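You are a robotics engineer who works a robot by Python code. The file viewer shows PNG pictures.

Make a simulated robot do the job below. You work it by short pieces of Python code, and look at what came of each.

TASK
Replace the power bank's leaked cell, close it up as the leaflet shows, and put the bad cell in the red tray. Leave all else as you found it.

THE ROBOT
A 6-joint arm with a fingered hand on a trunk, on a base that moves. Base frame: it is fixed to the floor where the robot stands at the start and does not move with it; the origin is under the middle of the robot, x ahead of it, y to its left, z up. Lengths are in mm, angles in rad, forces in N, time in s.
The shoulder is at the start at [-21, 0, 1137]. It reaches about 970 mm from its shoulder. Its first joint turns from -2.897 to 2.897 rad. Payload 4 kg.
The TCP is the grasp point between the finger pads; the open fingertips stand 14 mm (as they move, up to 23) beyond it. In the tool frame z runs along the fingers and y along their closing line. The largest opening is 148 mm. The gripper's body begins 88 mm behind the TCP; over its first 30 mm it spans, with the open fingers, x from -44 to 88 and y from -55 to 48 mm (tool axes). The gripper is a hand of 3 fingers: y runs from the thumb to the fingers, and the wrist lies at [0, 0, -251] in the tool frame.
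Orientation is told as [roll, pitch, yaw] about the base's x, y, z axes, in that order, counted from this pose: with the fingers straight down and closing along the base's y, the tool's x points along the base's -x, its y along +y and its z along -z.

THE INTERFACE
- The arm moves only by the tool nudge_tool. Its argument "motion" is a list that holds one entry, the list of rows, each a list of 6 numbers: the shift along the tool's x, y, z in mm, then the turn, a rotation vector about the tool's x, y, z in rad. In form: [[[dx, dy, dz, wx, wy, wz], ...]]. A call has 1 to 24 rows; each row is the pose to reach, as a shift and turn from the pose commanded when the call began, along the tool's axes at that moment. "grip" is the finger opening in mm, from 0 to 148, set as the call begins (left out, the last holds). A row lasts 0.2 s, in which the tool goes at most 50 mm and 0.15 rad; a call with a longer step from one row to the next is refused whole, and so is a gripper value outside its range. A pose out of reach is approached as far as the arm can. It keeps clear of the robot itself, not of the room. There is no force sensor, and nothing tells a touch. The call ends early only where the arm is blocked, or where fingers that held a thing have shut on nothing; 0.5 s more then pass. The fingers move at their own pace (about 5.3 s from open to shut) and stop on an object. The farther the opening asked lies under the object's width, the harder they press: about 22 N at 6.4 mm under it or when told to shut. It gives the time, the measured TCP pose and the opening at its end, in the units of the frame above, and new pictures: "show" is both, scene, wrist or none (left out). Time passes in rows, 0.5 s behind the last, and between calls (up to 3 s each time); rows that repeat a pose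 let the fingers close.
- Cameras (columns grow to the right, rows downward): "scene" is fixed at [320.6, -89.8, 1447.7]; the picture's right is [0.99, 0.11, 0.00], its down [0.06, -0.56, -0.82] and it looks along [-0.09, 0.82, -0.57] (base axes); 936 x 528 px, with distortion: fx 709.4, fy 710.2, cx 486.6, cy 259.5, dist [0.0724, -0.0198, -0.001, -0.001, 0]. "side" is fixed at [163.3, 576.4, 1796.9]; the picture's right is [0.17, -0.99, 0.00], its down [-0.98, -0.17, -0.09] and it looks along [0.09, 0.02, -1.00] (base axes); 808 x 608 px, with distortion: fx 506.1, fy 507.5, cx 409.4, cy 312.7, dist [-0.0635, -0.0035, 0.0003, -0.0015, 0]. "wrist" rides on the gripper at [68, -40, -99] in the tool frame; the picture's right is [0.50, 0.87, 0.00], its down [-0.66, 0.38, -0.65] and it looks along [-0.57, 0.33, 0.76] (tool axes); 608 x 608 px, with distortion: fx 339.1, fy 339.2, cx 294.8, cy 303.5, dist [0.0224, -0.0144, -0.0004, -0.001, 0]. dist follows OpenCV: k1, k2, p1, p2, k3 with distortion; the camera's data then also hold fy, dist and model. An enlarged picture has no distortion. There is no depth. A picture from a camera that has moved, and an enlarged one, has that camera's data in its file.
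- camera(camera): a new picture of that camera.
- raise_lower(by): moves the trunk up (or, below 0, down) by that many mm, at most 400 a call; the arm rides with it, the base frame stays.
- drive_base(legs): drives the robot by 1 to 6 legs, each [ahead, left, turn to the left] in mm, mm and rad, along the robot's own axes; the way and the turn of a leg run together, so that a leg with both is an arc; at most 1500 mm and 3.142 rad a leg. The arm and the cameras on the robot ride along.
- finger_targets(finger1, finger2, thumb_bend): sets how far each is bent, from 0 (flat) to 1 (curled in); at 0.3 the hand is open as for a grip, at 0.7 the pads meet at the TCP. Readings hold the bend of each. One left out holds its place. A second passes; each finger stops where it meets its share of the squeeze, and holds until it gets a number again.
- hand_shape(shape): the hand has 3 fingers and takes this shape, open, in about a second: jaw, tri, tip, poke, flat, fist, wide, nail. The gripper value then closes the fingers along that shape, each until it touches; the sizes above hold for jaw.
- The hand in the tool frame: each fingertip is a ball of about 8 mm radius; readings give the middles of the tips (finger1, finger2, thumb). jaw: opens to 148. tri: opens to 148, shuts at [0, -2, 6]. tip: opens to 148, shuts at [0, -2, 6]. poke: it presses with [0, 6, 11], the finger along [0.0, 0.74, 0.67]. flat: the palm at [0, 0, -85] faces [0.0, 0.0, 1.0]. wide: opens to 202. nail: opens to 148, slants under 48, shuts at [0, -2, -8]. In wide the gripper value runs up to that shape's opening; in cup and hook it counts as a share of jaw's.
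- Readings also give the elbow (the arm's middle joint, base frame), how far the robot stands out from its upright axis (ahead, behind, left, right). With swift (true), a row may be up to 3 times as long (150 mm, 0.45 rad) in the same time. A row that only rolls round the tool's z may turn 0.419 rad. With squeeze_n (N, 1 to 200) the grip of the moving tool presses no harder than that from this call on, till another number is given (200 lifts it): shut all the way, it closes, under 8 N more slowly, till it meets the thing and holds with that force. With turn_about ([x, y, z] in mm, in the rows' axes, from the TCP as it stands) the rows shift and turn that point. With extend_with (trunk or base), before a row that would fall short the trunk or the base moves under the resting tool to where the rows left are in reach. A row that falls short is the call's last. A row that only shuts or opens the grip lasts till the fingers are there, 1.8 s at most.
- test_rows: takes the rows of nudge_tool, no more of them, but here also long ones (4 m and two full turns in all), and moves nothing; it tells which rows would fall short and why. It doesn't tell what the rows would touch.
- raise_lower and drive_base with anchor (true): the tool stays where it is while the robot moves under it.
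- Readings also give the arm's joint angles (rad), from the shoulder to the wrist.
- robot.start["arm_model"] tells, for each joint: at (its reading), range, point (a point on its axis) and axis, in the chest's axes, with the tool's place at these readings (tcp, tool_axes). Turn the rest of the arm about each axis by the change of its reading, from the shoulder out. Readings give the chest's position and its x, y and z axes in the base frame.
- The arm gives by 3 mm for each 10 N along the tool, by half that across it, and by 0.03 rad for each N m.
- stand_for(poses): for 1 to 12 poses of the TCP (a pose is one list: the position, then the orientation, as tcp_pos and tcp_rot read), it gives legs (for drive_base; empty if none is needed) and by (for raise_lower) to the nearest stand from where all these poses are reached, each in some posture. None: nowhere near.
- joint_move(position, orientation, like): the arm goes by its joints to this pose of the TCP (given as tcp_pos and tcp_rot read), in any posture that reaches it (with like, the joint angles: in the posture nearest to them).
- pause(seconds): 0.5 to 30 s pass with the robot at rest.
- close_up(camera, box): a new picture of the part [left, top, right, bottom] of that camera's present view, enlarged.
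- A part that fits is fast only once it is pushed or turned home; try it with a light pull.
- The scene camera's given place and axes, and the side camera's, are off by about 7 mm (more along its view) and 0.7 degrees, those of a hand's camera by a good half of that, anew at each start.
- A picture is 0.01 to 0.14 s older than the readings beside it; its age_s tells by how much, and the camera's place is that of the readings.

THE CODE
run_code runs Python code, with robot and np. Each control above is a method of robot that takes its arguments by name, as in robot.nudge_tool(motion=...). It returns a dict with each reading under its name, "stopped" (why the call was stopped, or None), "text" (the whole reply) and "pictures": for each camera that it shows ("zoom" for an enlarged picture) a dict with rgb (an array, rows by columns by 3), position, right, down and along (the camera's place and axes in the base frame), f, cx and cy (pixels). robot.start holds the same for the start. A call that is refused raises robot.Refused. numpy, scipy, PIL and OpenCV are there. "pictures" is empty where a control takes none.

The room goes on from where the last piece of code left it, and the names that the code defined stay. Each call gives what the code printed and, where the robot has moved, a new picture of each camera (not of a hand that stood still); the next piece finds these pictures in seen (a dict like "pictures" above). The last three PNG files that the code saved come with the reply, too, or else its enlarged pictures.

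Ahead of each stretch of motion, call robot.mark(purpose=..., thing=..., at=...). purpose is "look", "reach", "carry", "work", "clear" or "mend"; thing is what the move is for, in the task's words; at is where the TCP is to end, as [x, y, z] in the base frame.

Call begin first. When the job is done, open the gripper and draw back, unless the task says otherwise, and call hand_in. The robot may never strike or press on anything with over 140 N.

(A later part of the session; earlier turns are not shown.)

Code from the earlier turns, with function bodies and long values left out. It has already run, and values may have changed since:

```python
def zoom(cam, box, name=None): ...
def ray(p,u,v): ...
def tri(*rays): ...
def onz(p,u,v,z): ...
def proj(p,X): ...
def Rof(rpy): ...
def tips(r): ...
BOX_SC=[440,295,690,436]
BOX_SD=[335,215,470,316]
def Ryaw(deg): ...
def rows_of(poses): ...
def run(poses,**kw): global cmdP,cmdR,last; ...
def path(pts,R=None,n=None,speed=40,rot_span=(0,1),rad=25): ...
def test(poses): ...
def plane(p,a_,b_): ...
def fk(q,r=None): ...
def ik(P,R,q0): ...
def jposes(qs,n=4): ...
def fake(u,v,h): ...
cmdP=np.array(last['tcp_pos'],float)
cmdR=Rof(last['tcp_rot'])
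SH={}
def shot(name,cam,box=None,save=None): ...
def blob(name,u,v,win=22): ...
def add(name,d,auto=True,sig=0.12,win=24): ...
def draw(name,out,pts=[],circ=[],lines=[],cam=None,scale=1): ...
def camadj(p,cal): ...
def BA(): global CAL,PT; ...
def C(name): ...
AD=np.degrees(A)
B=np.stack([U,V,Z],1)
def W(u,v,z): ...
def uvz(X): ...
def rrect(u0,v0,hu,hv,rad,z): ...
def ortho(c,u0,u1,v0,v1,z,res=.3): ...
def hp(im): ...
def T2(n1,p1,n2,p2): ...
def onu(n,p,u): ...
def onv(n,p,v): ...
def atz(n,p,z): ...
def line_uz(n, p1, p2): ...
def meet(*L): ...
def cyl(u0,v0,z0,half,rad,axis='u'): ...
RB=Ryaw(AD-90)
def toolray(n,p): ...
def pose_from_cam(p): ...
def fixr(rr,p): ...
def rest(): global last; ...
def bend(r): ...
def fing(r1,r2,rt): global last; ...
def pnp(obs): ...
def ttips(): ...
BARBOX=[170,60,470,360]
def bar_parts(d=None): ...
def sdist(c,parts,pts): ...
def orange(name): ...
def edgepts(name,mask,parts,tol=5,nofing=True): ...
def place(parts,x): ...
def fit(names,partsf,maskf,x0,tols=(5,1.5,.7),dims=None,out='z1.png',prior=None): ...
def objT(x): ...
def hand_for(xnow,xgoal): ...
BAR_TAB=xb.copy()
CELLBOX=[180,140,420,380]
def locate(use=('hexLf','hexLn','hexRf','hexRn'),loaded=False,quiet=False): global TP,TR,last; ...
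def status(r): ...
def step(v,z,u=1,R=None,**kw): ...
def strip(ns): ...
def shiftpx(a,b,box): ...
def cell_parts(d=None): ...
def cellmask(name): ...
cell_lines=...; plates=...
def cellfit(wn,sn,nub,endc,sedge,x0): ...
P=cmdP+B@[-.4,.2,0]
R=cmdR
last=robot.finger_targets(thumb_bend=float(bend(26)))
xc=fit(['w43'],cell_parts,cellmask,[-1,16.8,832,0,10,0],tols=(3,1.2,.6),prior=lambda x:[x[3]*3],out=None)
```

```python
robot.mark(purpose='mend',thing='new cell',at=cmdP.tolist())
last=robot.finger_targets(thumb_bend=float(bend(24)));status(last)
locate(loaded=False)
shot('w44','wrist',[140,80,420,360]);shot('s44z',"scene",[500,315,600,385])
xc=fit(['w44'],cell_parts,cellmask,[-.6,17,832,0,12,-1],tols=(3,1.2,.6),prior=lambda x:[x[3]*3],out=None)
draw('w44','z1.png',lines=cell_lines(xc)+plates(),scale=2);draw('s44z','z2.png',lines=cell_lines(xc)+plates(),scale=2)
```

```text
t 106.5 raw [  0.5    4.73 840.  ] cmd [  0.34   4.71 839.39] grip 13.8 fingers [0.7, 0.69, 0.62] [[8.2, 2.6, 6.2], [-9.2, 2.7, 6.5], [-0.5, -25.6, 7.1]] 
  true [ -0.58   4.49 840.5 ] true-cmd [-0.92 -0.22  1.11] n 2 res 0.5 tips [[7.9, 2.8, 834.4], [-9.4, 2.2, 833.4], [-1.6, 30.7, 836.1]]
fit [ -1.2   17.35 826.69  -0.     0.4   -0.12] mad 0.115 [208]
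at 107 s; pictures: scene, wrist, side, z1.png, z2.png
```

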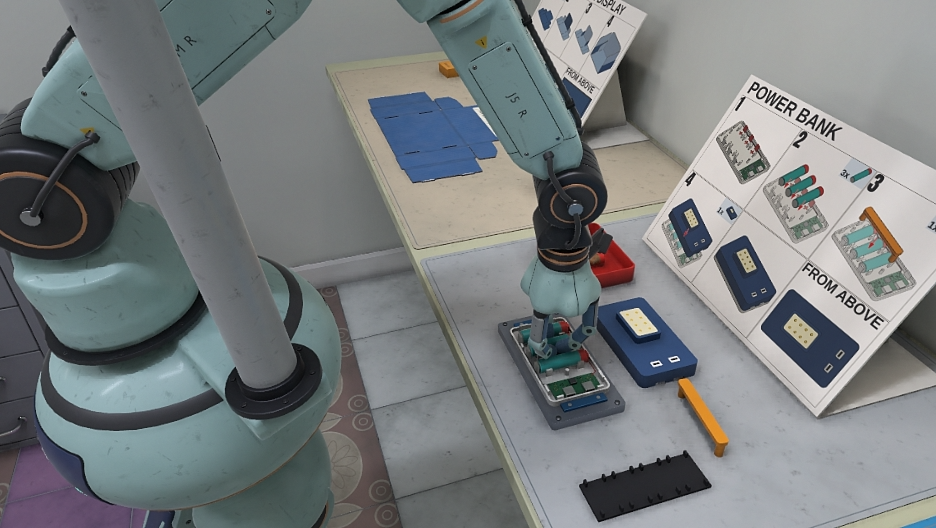

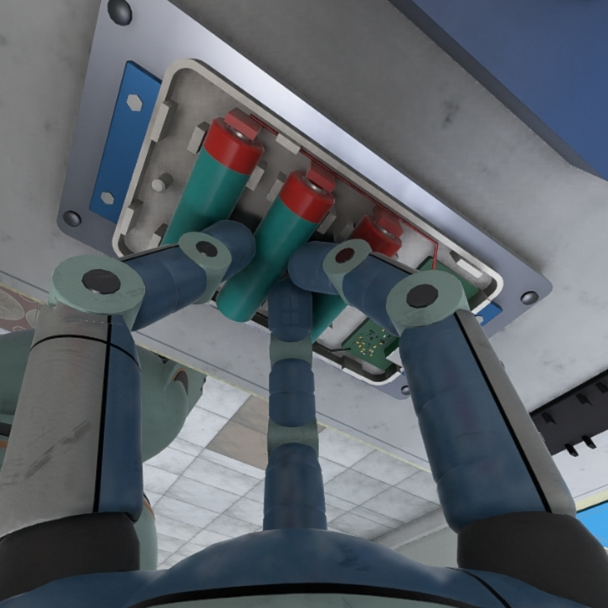

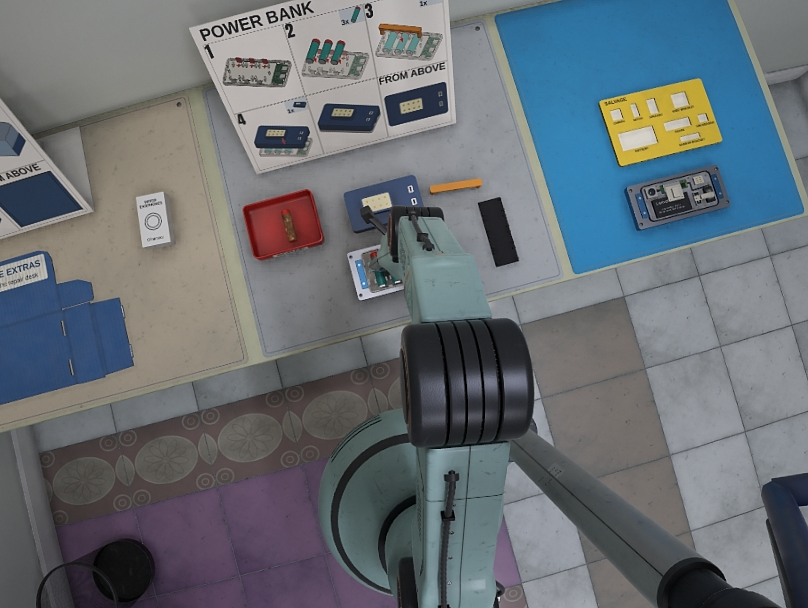

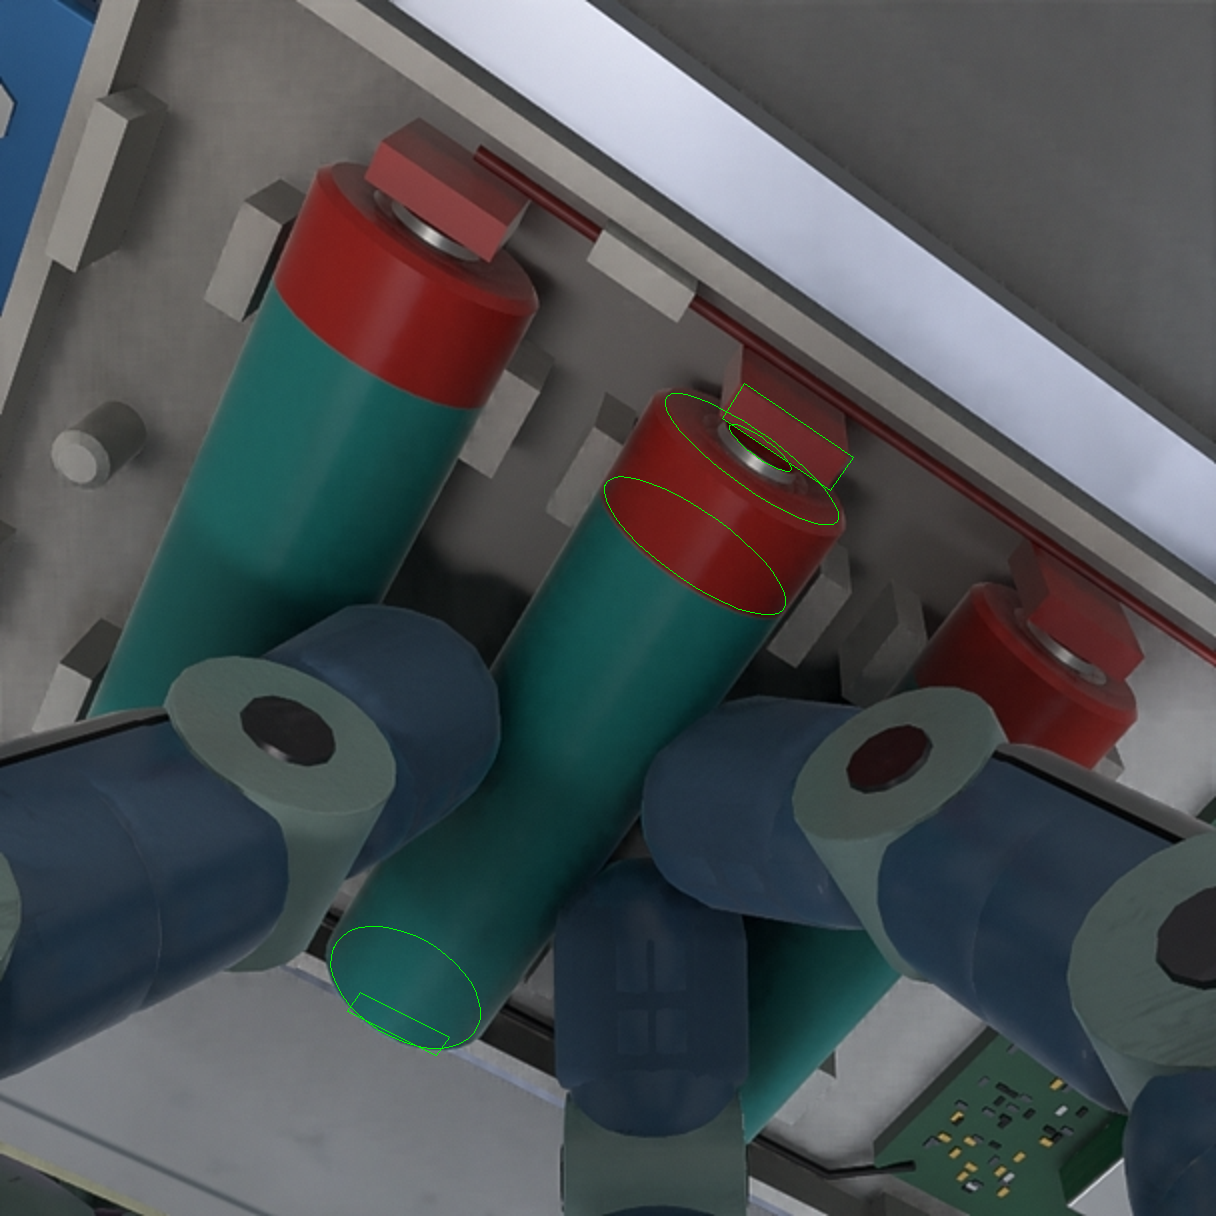

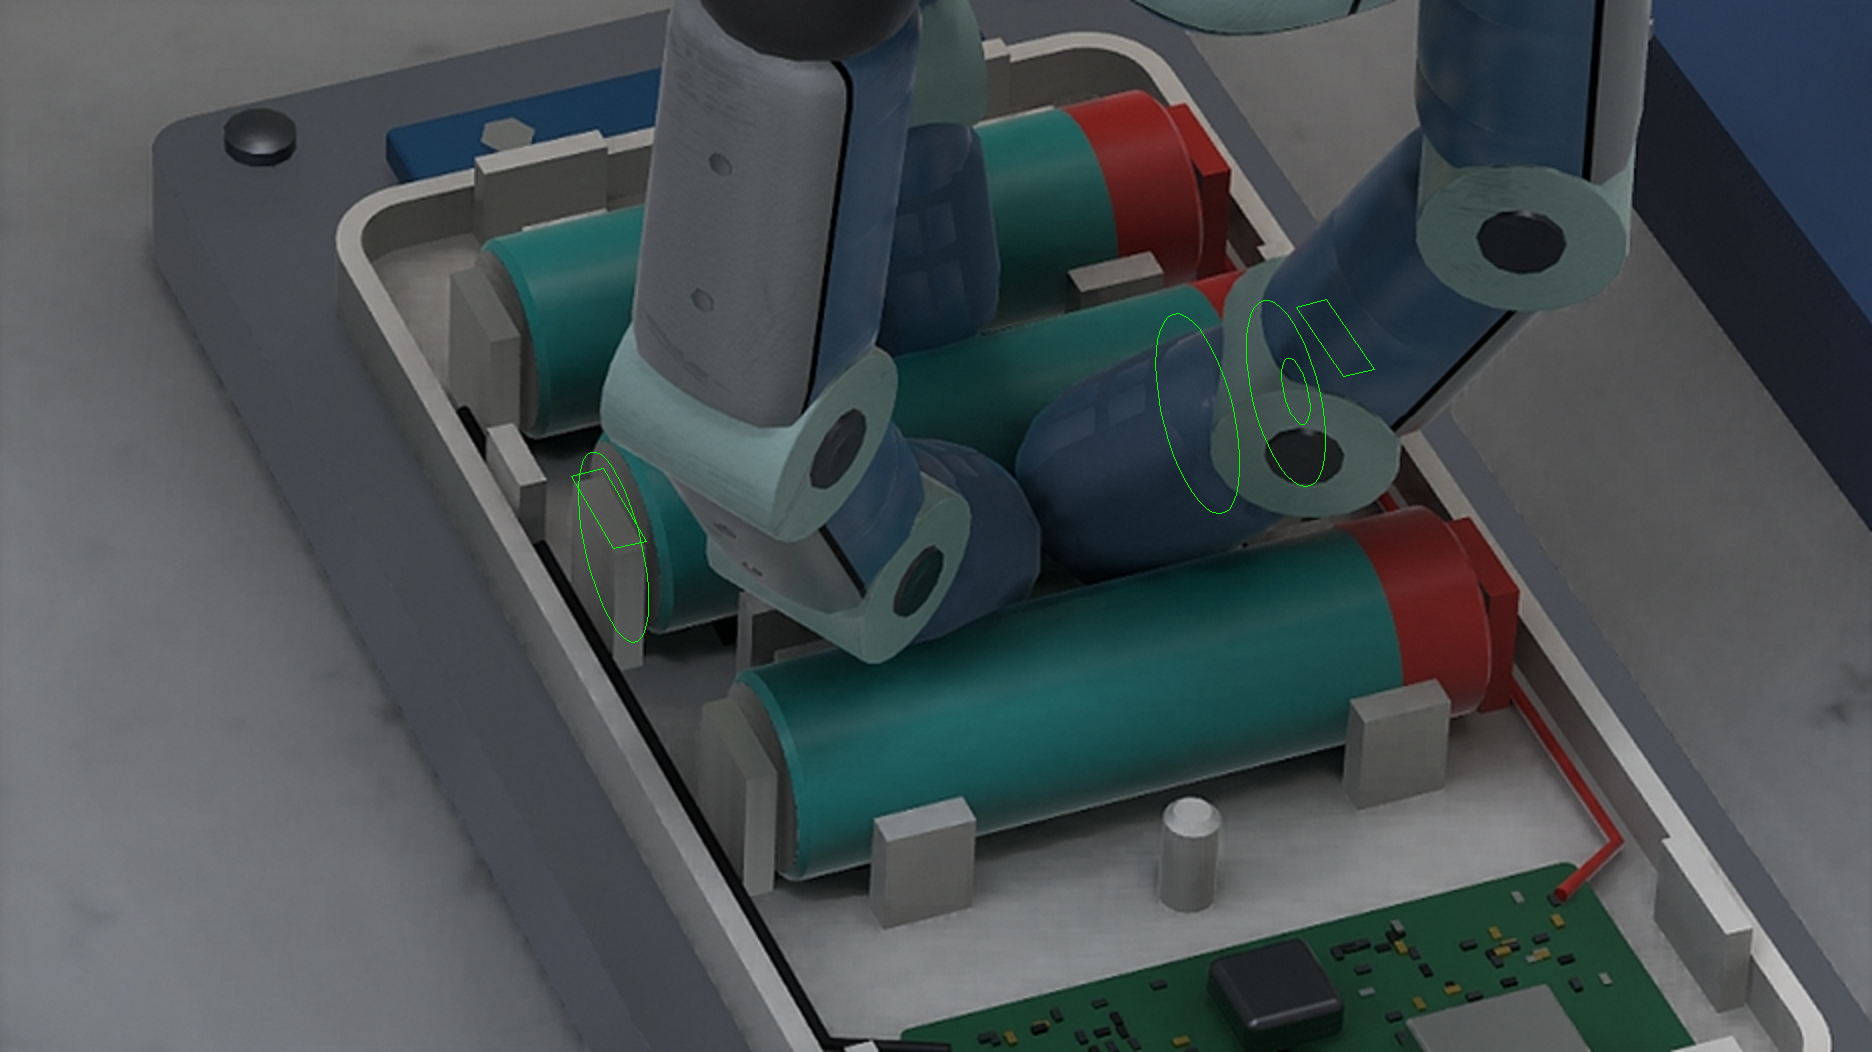

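```python
robot.mark(purpose='clear',thing='new cell',at=(cmdP+[0,0,5]).tolist())
last=robot.finger_targets(thumb_bend=float(bend(25.8)));status(last)
locate()
shot('w45','wrist',CELLBOX);shot('s45',"scene",[485,295,641,383])
strip(['w45'])
```

```text
t 107.9 raw [  0.22   5.08 839.9 ] cmd [  0.34   4.71 839.39] grip 16.9 fingers [0.7, 0.7, 0.63] [[7.9, 4.3, 6.0], [-7.2, 3.7, 5.0], [0.1, -28.0, 9.1]] 
  true [ -0.81   4.85 840.64] true-cmd [-1.15  0.14  1.25] n 2 res 0.8 tips [[7.4, 1.5, 834.5], [-7.7, 1.5, 835.0], [-1.3, 33.7, 834.6]]
at 108 s; pictures: scene, wrist, side, z1.png, z2.png
```

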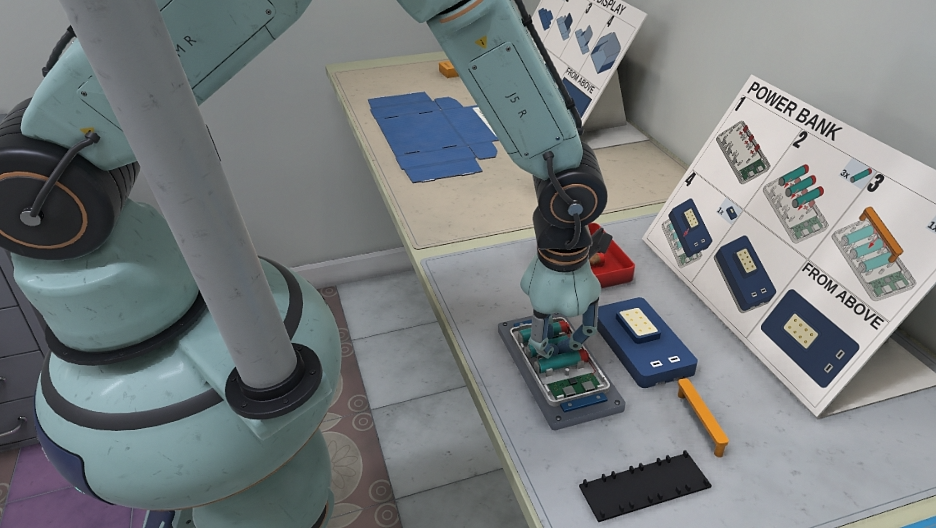

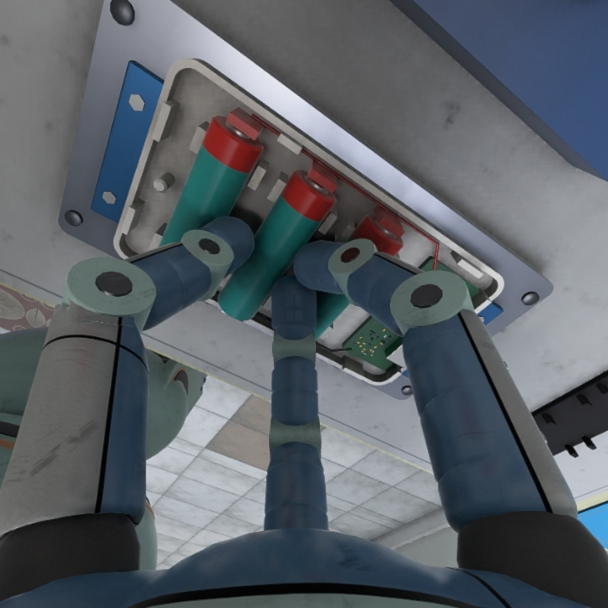

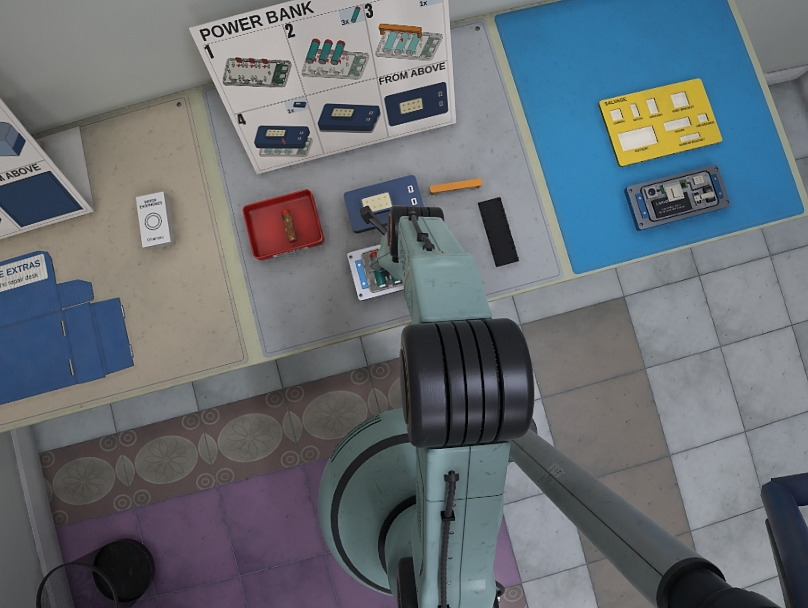

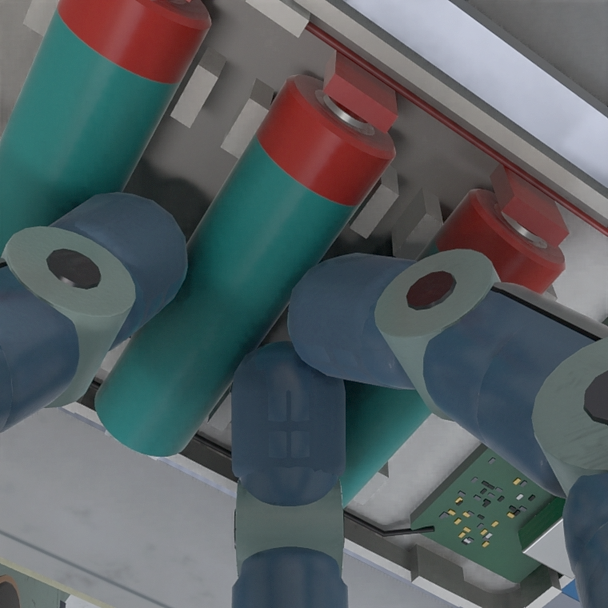

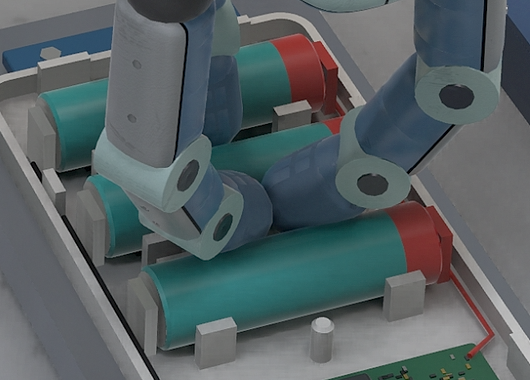

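```python
robot.mark(purpose='clear',thing='new cell',at=(cmdP+[0,0,12]).tolist())
r=run([(cmdP+B@[0,dv,dz],cmdR) for dv,dz in ((-.4,1.5),(-.7,4),(-.7,8),(-.7,12))])
locate()
shot('w46','wrist',CELLBOX);shot('s46',"scene",[485,295,641,383])
strip(['w46'])
```

```text
t 109.0 raw [ -1.58   2.83 852.1 ] cmd [  0.34   4.01 851.39] grip 23.8 fingers [0.7, 0.7, 0.58] [[7.9, 4.3, 6.0], [-6.8, 4.5, 5.8], [-0.4, -34.1, 7.2]] 
  true [ -0.91   3.94 852.28] true-cmd [-1.25 -0.07  0.9 ] n 2 res 0.8 tips [[7.4, 0.5, 846.2], [-7.3, -0.1, 845.8], [-2.2, 38.6, 848.6]]
at 109 s; pictures: scene, wrist, side, z1.png, z2.png
```

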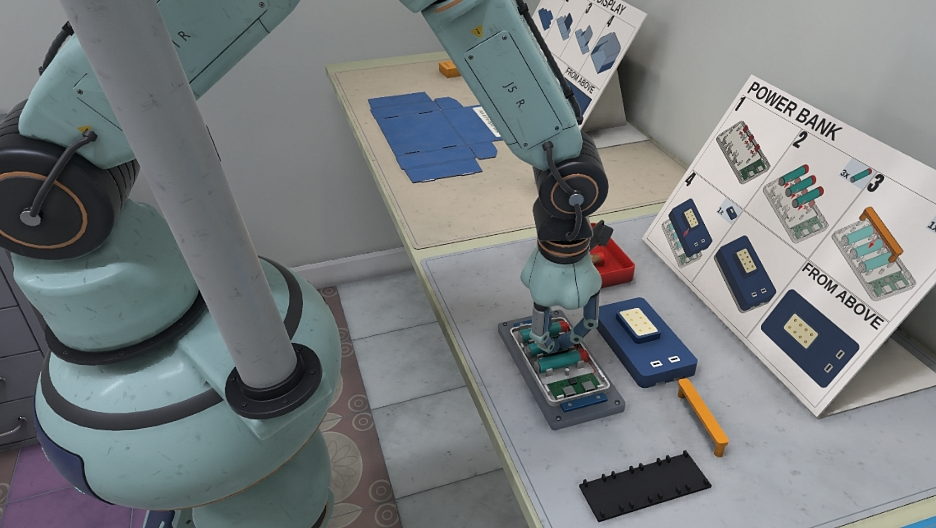

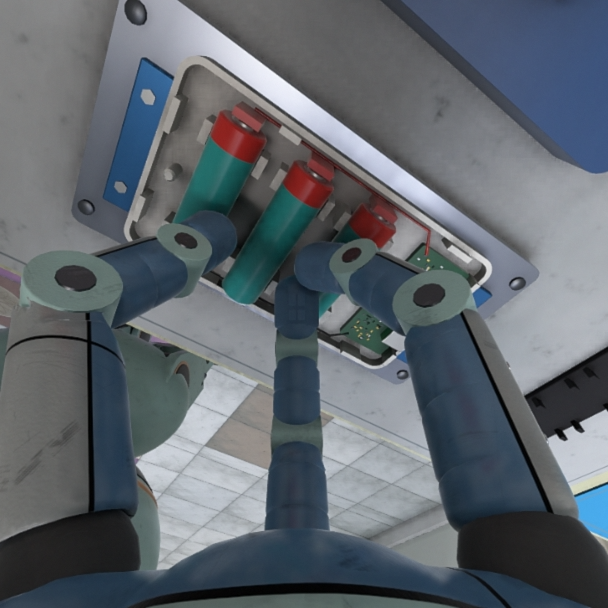

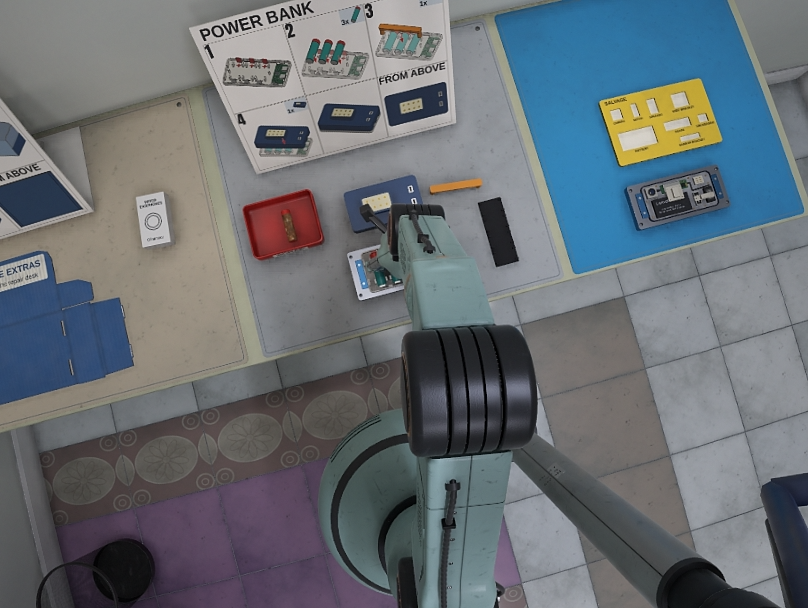

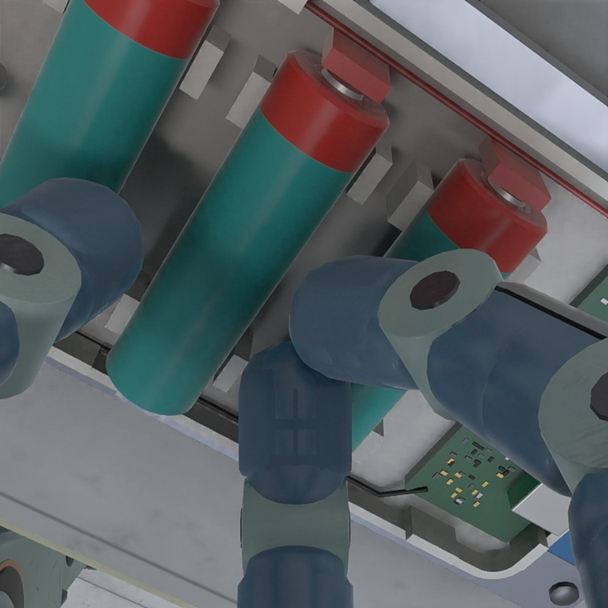

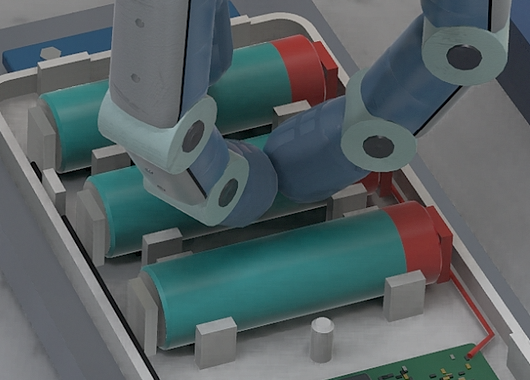

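```python
robot.mark(purpose='work',thing='cells',at=W(9.3,16.5,840).tolist())
ps=path([W(3,8,862),W(9.3,16.5,862),W(9.3,16.5,853)],RB,speed=10,rad=8,rot_span=(0,.97))+[(W(9.3,16.5,z),RB) for z in (849,845,841.5,840)]
t=test(ps);print(len(ps),t)
r=run(ps,grip=54)
locate(('hexLf','hexLn'),loaded=True)
shot('w47','wrist',[150,110,450,410],'z1.png');shot('s47',"scene",[485,295,641,383],'z2.png')
shot('sbar',"scene",[640,370,800,460]);shot('dbar','side',[400,150,535,251])
xb=fit(['sbar','dbar'],bar_parts,orange,BAR_TAB,tols=(3,1.2,.6),out=None,prior=lambda x:x[3:5]*3)
```

```text
19 every row is in reach
t 113.3 raw [  9.71  16.69 848.9 ] cmd [  9.3  16.5 840. ] grip 54.3 jaw [0.56, 0.56, 0.55] [[30.1, 17.1, 6.4], [-30.3, 17.8, 6.5], [0.3, -34.9, 6.3]] 
  true [  8.51  17.55 850.23] true-cmd [-0.79  1.05 10.23] n 2 res 0.4 tips [[25.7, 47.6, 843.8], [26.3, -12.8, 843.8], [-26.4, 17.9, 843.9]]
fit [ 122.28 -144.51  803.82    0.16   -0.24   -6.05] mad 0.114 [448, 255]
at 113 s; pictures: scene, wrist, side, z1.png, z2.png
```

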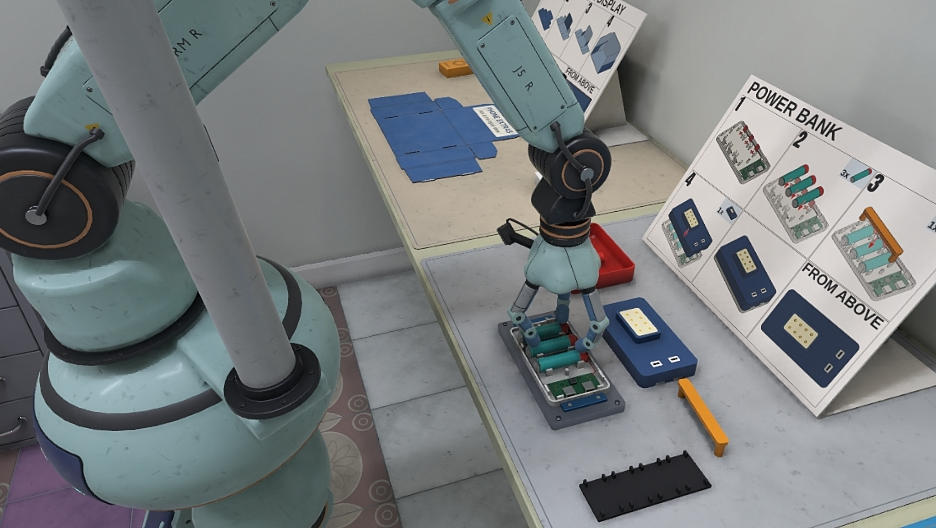

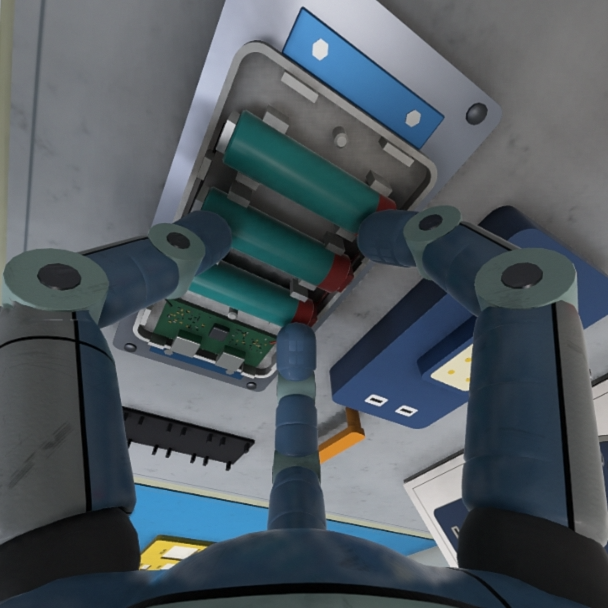

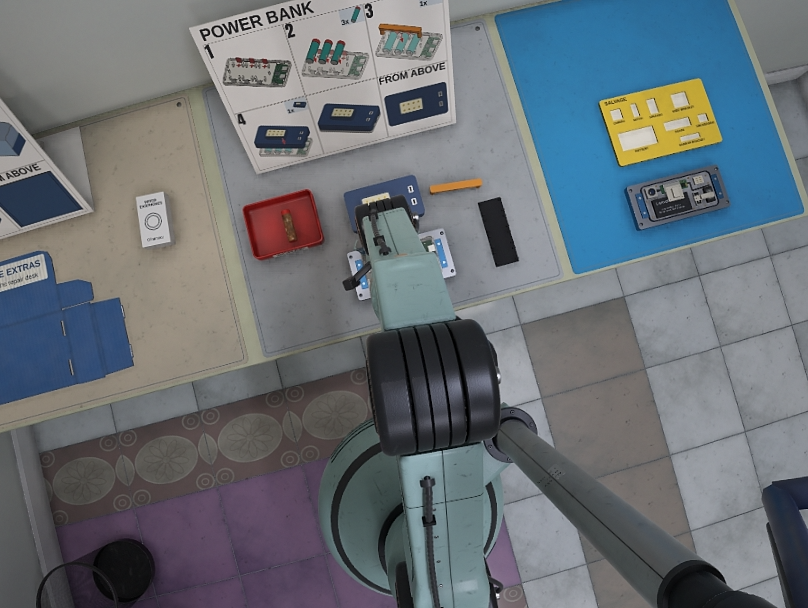

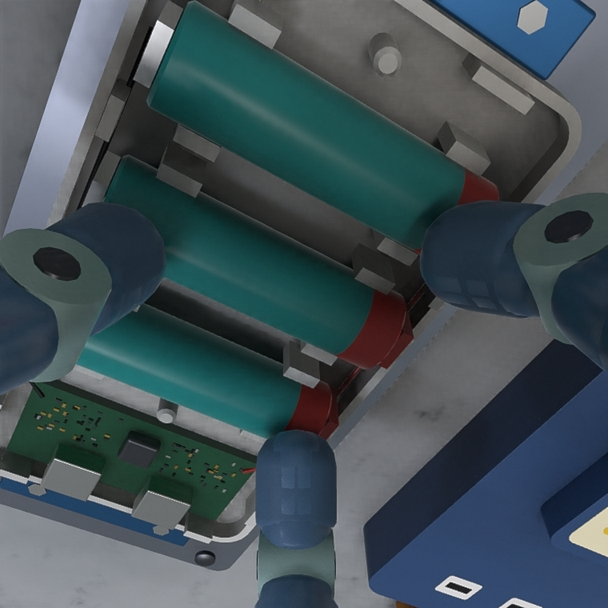

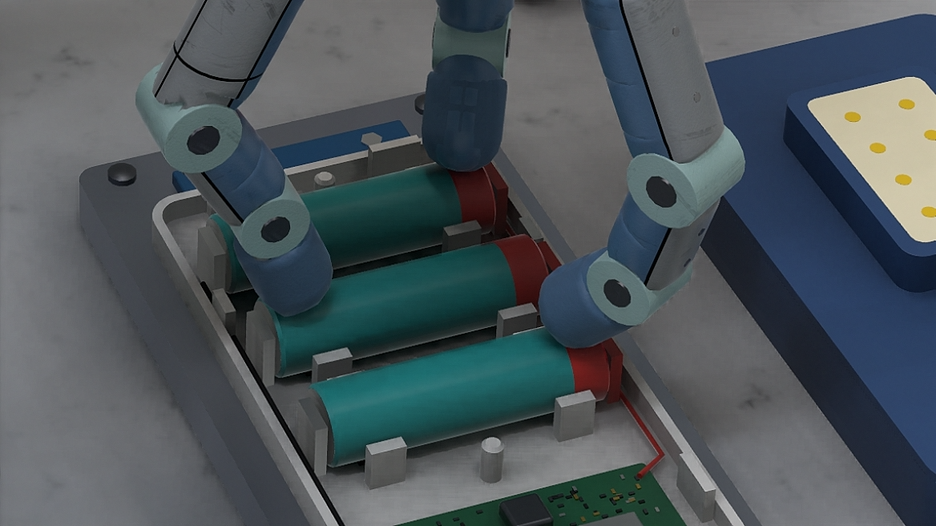

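```python
RB2=Ryaw(AD-90-6)
PB=W(122.3,-144.5,803.8+27.6)-RB2@[0,-5,0]-B@[-1.3,0,1.2]
robot.mark(purpose='reach',thing='hold-down bar',at=PB.tolist())
r=run([(W(9.3,16.5,z),RB) for z in (846,857)])
ps=path([W(14,8,878),PB+[0,0,45],PB+B@[1,0,16]],RB2,speed=34,rad=25);t=test(ps);print(len(ps),t)
r=run(ps,grip=35,squeeze_n=8)
locate(())
shot('w48','wrist',[150,70,470,390]);shot('d48','side',BOX_SD,'z2.png');shot('s48b',"scene",[485,305,641,393],'z3.png')
xb=fit(['w48'],bar_parts,orange,xb,tols=(5,2,.7),prior=lambda x:x[3:5]*3)
print(TR.T@(W(*xb[:3])-TP))
```

```text
t 114.2 raw [  7.99  15.82 856.4 ] cmd [  9.3  16.5 857. ] grip 52.2 jaw [0.55, 0.55, 0.56] [[31.0, 17.9, 6.9], [-31.5, 16.4, 5.6], [0.3, -34.9, 6.3]] 
10 every row is in reach
t 116.6 raw [ 128.84 -146.68  846.7 ] cmd [ 129.57 -145.02  846.2 ] grip 36.0 jaw [0.61, 0.61, 0.6] [[22.1, 13.6, 5.0], [-22.0, 13.1, 6.2], [0.3, -24.3, 5.7]] 
  true [ 128.63 -145.71  846.8 ] true-cmd [-0.94 -0.68  0.6 ] n 0 res 0.0 tips [[144.3, -125.1, 841.7], [139.5, -168.9, 840.6], [104.5, -143.0, 841.2]]
fit [ 121.49 -145.8   802.35    0.02    0.01   -6.18] mad 0.085 [366]
[-0.75 -6.96 44.47]
at 117 s; pictures: scene, wrist, side, z2.png, z3.png, z1.png
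```

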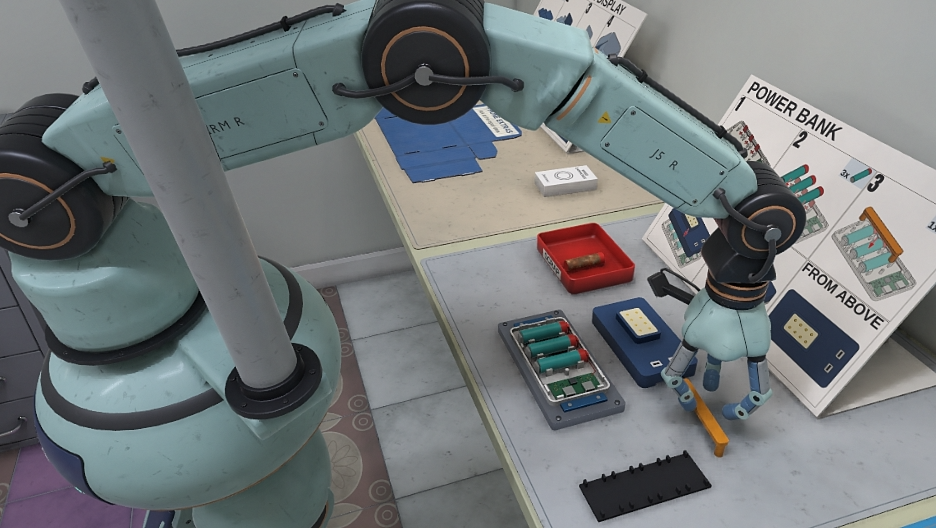

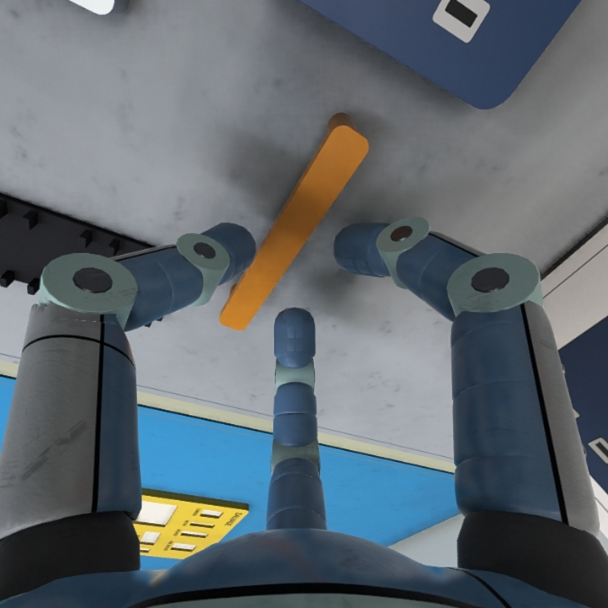

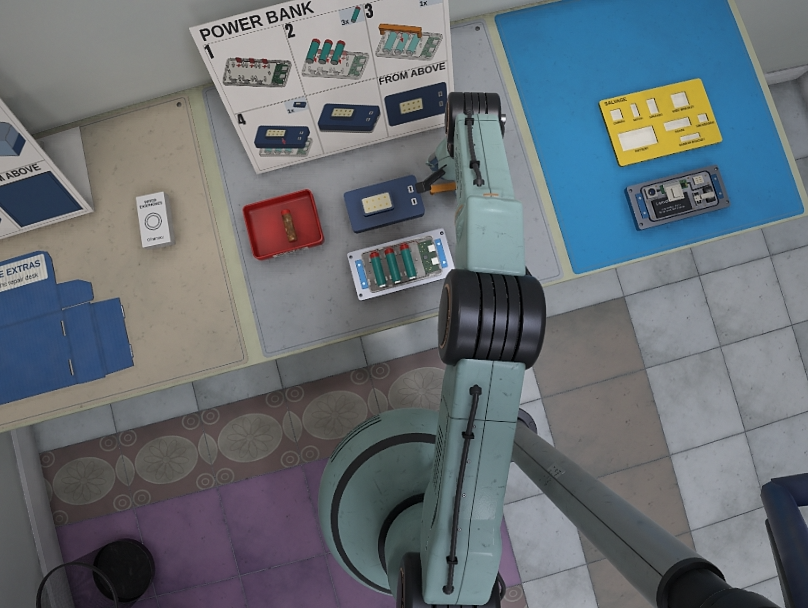

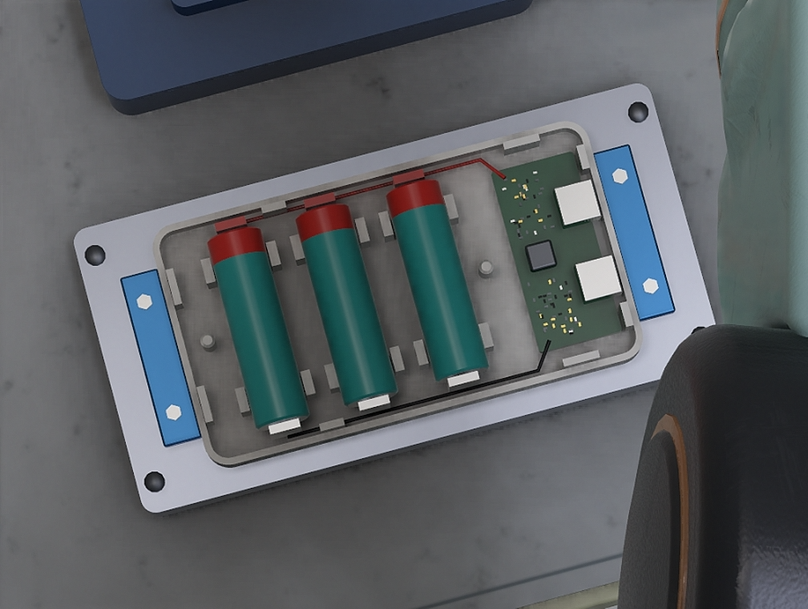

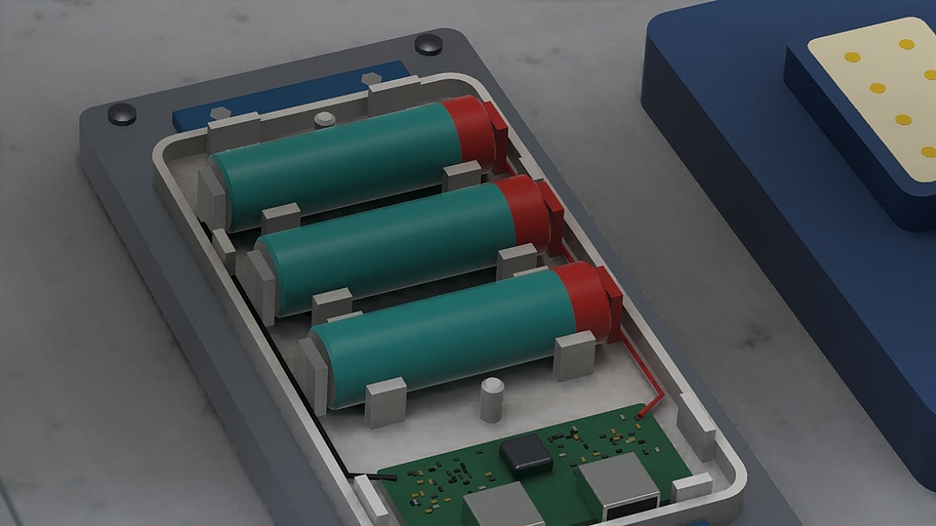

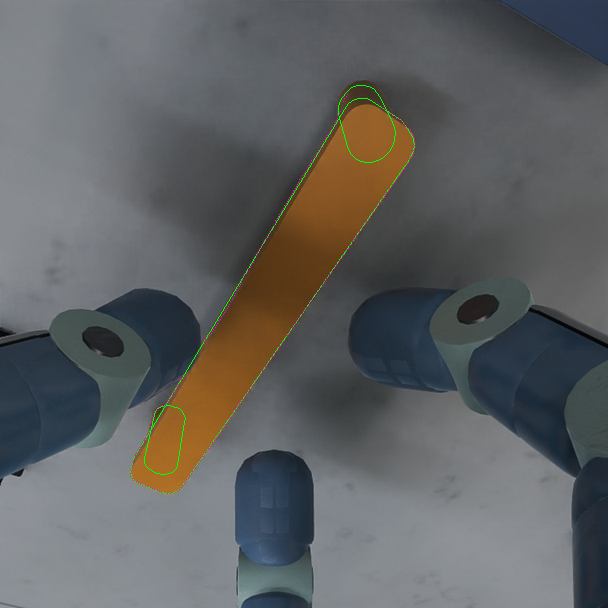

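```python
import inspect
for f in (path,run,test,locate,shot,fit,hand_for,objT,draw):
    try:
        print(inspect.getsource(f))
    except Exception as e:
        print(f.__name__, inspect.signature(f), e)
print(uvz(cmdP), cmdR, uvz(PB))
print(last['text'] if isinstance(last,dict) else last)
shot('h0w','wrist',BARBOX,True)
shot('h0s','scene',None,True)
```

```text
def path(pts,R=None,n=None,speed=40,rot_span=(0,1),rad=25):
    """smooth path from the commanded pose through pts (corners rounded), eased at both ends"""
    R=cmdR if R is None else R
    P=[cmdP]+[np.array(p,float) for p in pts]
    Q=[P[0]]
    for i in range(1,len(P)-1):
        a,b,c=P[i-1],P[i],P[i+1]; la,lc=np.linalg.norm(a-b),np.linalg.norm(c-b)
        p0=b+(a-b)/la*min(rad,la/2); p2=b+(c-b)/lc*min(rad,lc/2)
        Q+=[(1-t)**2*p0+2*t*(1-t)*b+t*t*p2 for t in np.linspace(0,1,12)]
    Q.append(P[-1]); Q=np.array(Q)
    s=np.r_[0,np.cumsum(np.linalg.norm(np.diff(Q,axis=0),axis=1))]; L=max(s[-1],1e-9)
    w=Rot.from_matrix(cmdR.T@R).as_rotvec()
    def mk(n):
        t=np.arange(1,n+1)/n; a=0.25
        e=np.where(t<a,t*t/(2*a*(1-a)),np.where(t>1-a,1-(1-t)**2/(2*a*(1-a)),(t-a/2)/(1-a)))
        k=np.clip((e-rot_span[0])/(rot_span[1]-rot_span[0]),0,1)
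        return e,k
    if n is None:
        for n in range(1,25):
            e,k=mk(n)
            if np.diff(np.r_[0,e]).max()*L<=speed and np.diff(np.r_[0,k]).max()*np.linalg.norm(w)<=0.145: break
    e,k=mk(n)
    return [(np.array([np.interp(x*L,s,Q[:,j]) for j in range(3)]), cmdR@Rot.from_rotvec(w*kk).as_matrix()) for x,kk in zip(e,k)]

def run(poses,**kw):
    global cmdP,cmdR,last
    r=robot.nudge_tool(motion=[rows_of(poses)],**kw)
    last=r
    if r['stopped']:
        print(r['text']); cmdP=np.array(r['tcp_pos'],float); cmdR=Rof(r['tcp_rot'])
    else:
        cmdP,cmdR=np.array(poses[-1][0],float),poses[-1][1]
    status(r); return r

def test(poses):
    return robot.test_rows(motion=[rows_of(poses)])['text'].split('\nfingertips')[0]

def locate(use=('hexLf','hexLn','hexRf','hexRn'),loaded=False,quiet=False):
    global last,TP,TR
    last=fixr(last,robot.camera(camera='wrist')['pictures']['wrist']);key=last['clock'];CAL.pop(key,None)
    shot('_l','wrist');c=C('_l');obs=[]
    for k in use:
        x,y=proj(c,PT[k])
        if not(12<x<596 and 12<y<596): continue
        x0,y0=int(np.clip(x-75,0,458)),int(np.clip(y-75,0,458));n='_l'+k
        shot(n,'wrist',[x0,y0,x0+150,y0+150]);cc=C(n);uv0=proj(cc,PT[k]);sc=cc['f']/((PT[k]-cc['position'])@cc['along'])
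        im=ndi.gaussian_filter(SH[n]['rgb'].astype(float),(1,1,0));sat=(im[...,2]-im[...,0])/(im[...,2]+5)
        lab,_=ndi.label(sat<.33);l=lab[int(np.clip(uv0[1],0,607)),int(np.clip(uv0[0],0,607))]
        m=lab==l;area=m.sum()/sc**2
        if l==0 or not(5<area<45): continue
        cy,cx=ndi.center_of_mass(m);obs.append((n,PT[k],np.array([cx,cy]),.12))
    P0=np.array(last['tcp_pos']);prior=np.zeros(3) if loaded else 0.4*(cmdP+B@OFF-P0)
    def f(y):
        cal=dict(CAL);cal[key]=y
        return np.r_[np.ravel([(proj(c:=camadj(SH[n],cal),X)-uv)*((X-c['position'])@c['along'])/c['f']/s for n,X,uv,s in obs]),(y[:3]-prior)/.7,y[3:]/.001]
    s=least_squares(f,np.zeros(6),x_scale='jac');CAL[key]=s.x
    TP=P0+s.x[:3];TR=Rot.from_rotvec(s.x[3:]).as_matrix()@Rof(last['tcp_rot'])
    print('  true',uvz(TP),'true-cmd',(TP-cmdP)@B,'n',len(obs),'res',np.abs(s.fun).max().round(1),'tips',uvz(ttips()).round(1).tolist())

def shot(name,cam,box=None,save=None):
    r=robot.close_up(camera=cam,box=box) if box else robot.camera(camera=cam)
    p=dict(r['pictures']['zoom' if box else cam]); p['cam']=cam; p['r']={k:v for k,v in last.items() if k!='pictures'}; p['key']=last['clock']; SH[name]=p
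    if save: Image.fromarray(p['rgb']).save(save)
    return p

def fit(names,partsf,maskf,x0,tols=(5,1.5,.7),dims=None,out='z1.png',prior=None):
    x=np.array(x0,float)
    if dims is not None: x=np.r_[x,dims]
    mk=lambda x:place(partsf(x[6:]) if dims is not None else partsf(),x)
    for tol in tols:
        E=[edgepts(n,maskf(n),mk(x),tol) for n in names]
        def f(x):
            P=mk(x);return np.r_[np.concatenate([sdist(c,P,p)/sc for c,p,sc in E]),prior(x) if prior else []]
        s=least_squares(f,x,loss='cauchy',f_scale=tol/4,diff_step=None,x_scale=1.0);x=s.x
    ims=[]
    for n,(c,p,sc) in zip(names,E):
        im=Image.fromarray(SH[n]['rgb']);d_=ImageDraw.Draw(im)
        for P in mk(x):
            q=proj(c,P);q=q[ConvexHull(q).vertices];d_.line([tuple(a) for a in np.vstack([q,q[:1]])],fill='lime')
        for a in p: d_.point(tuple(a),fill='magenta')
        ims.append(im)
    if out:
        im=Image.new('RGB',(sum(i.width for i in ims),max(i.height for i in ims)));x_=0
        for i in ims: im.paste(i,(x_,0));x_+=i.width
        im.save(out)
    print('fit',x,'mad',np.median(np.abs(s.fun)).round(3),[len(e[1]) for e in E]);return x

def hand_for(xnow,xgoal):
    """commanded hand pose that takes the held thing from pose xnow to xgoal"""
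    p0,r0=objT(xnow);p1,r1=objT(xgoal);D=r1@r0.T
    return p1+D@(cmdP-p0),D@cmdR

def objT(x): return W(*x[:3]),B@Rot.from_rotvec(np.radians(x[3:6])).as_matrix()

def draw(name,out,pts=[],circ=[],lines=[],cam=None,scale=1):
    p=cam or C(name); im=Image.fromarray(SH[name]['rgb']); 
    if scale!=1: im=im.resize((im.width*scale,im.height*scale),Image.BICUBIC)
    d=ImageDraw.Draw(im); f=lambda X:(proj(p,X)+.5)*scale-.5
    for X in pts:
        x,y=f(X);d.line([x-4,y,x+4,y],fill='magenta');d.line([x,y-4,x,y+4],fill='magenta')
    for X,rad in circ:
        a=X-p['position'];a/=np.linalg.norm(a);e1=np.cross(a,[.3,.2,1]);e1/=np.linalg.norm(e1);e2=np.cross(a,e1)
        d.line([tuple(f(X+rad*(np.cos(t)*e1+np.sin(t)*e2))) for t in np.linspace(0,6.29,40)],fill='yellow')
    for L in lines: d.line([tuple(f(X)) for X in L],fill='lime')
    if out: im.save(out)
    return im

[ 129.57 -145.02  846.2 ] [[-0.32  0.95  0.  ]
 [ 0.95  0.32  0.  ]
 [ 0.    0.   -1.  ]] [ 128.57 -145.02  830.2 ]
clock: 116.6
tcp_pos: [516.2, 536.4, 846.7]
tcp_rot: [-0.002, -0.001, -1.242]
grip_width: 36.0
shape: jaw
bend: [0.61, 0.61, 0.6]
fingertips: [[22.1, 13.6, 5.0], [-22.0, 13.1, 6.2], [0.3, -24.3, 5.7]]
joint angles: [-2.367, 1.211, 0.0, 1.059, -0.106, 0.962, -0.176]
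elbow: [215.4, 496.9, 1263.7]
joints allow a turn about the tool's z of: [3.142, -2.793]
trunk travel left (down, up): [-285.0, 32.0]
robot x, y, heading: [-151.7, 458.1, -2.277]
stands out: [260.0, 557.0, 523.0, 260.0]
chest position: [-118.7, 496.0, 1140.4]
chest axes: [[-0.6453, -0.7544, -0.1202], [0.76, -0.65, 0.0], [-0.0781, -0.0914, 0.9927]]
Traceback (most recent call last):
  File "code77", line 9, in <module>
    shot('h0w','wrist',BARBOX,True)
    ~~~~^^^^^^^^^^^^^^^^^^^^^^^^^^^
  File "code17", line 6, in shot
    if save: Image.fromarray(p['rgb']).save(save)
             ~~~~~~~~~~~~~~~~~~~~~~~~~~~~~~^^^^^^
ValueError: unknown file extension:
at 117 s; pictures: 528_zoom.png
```

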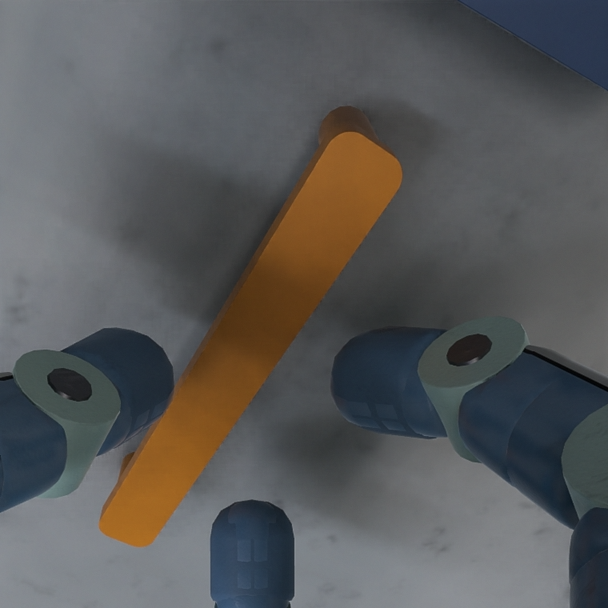

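```python
shot('h0s','scene',None,'a.png')
shot('h0b','scene',BOX_SC,'b.png')
c=C('h0s'); print(proj(c,W(262,0,880)))
shot('h0d','side',None,'c.png')
print([k for k in SH if 'leaf' in k.lower()])
```

```text
[738.67 282.23]
[]
at 117 s; pictures: a.png, b.png, c.png
```

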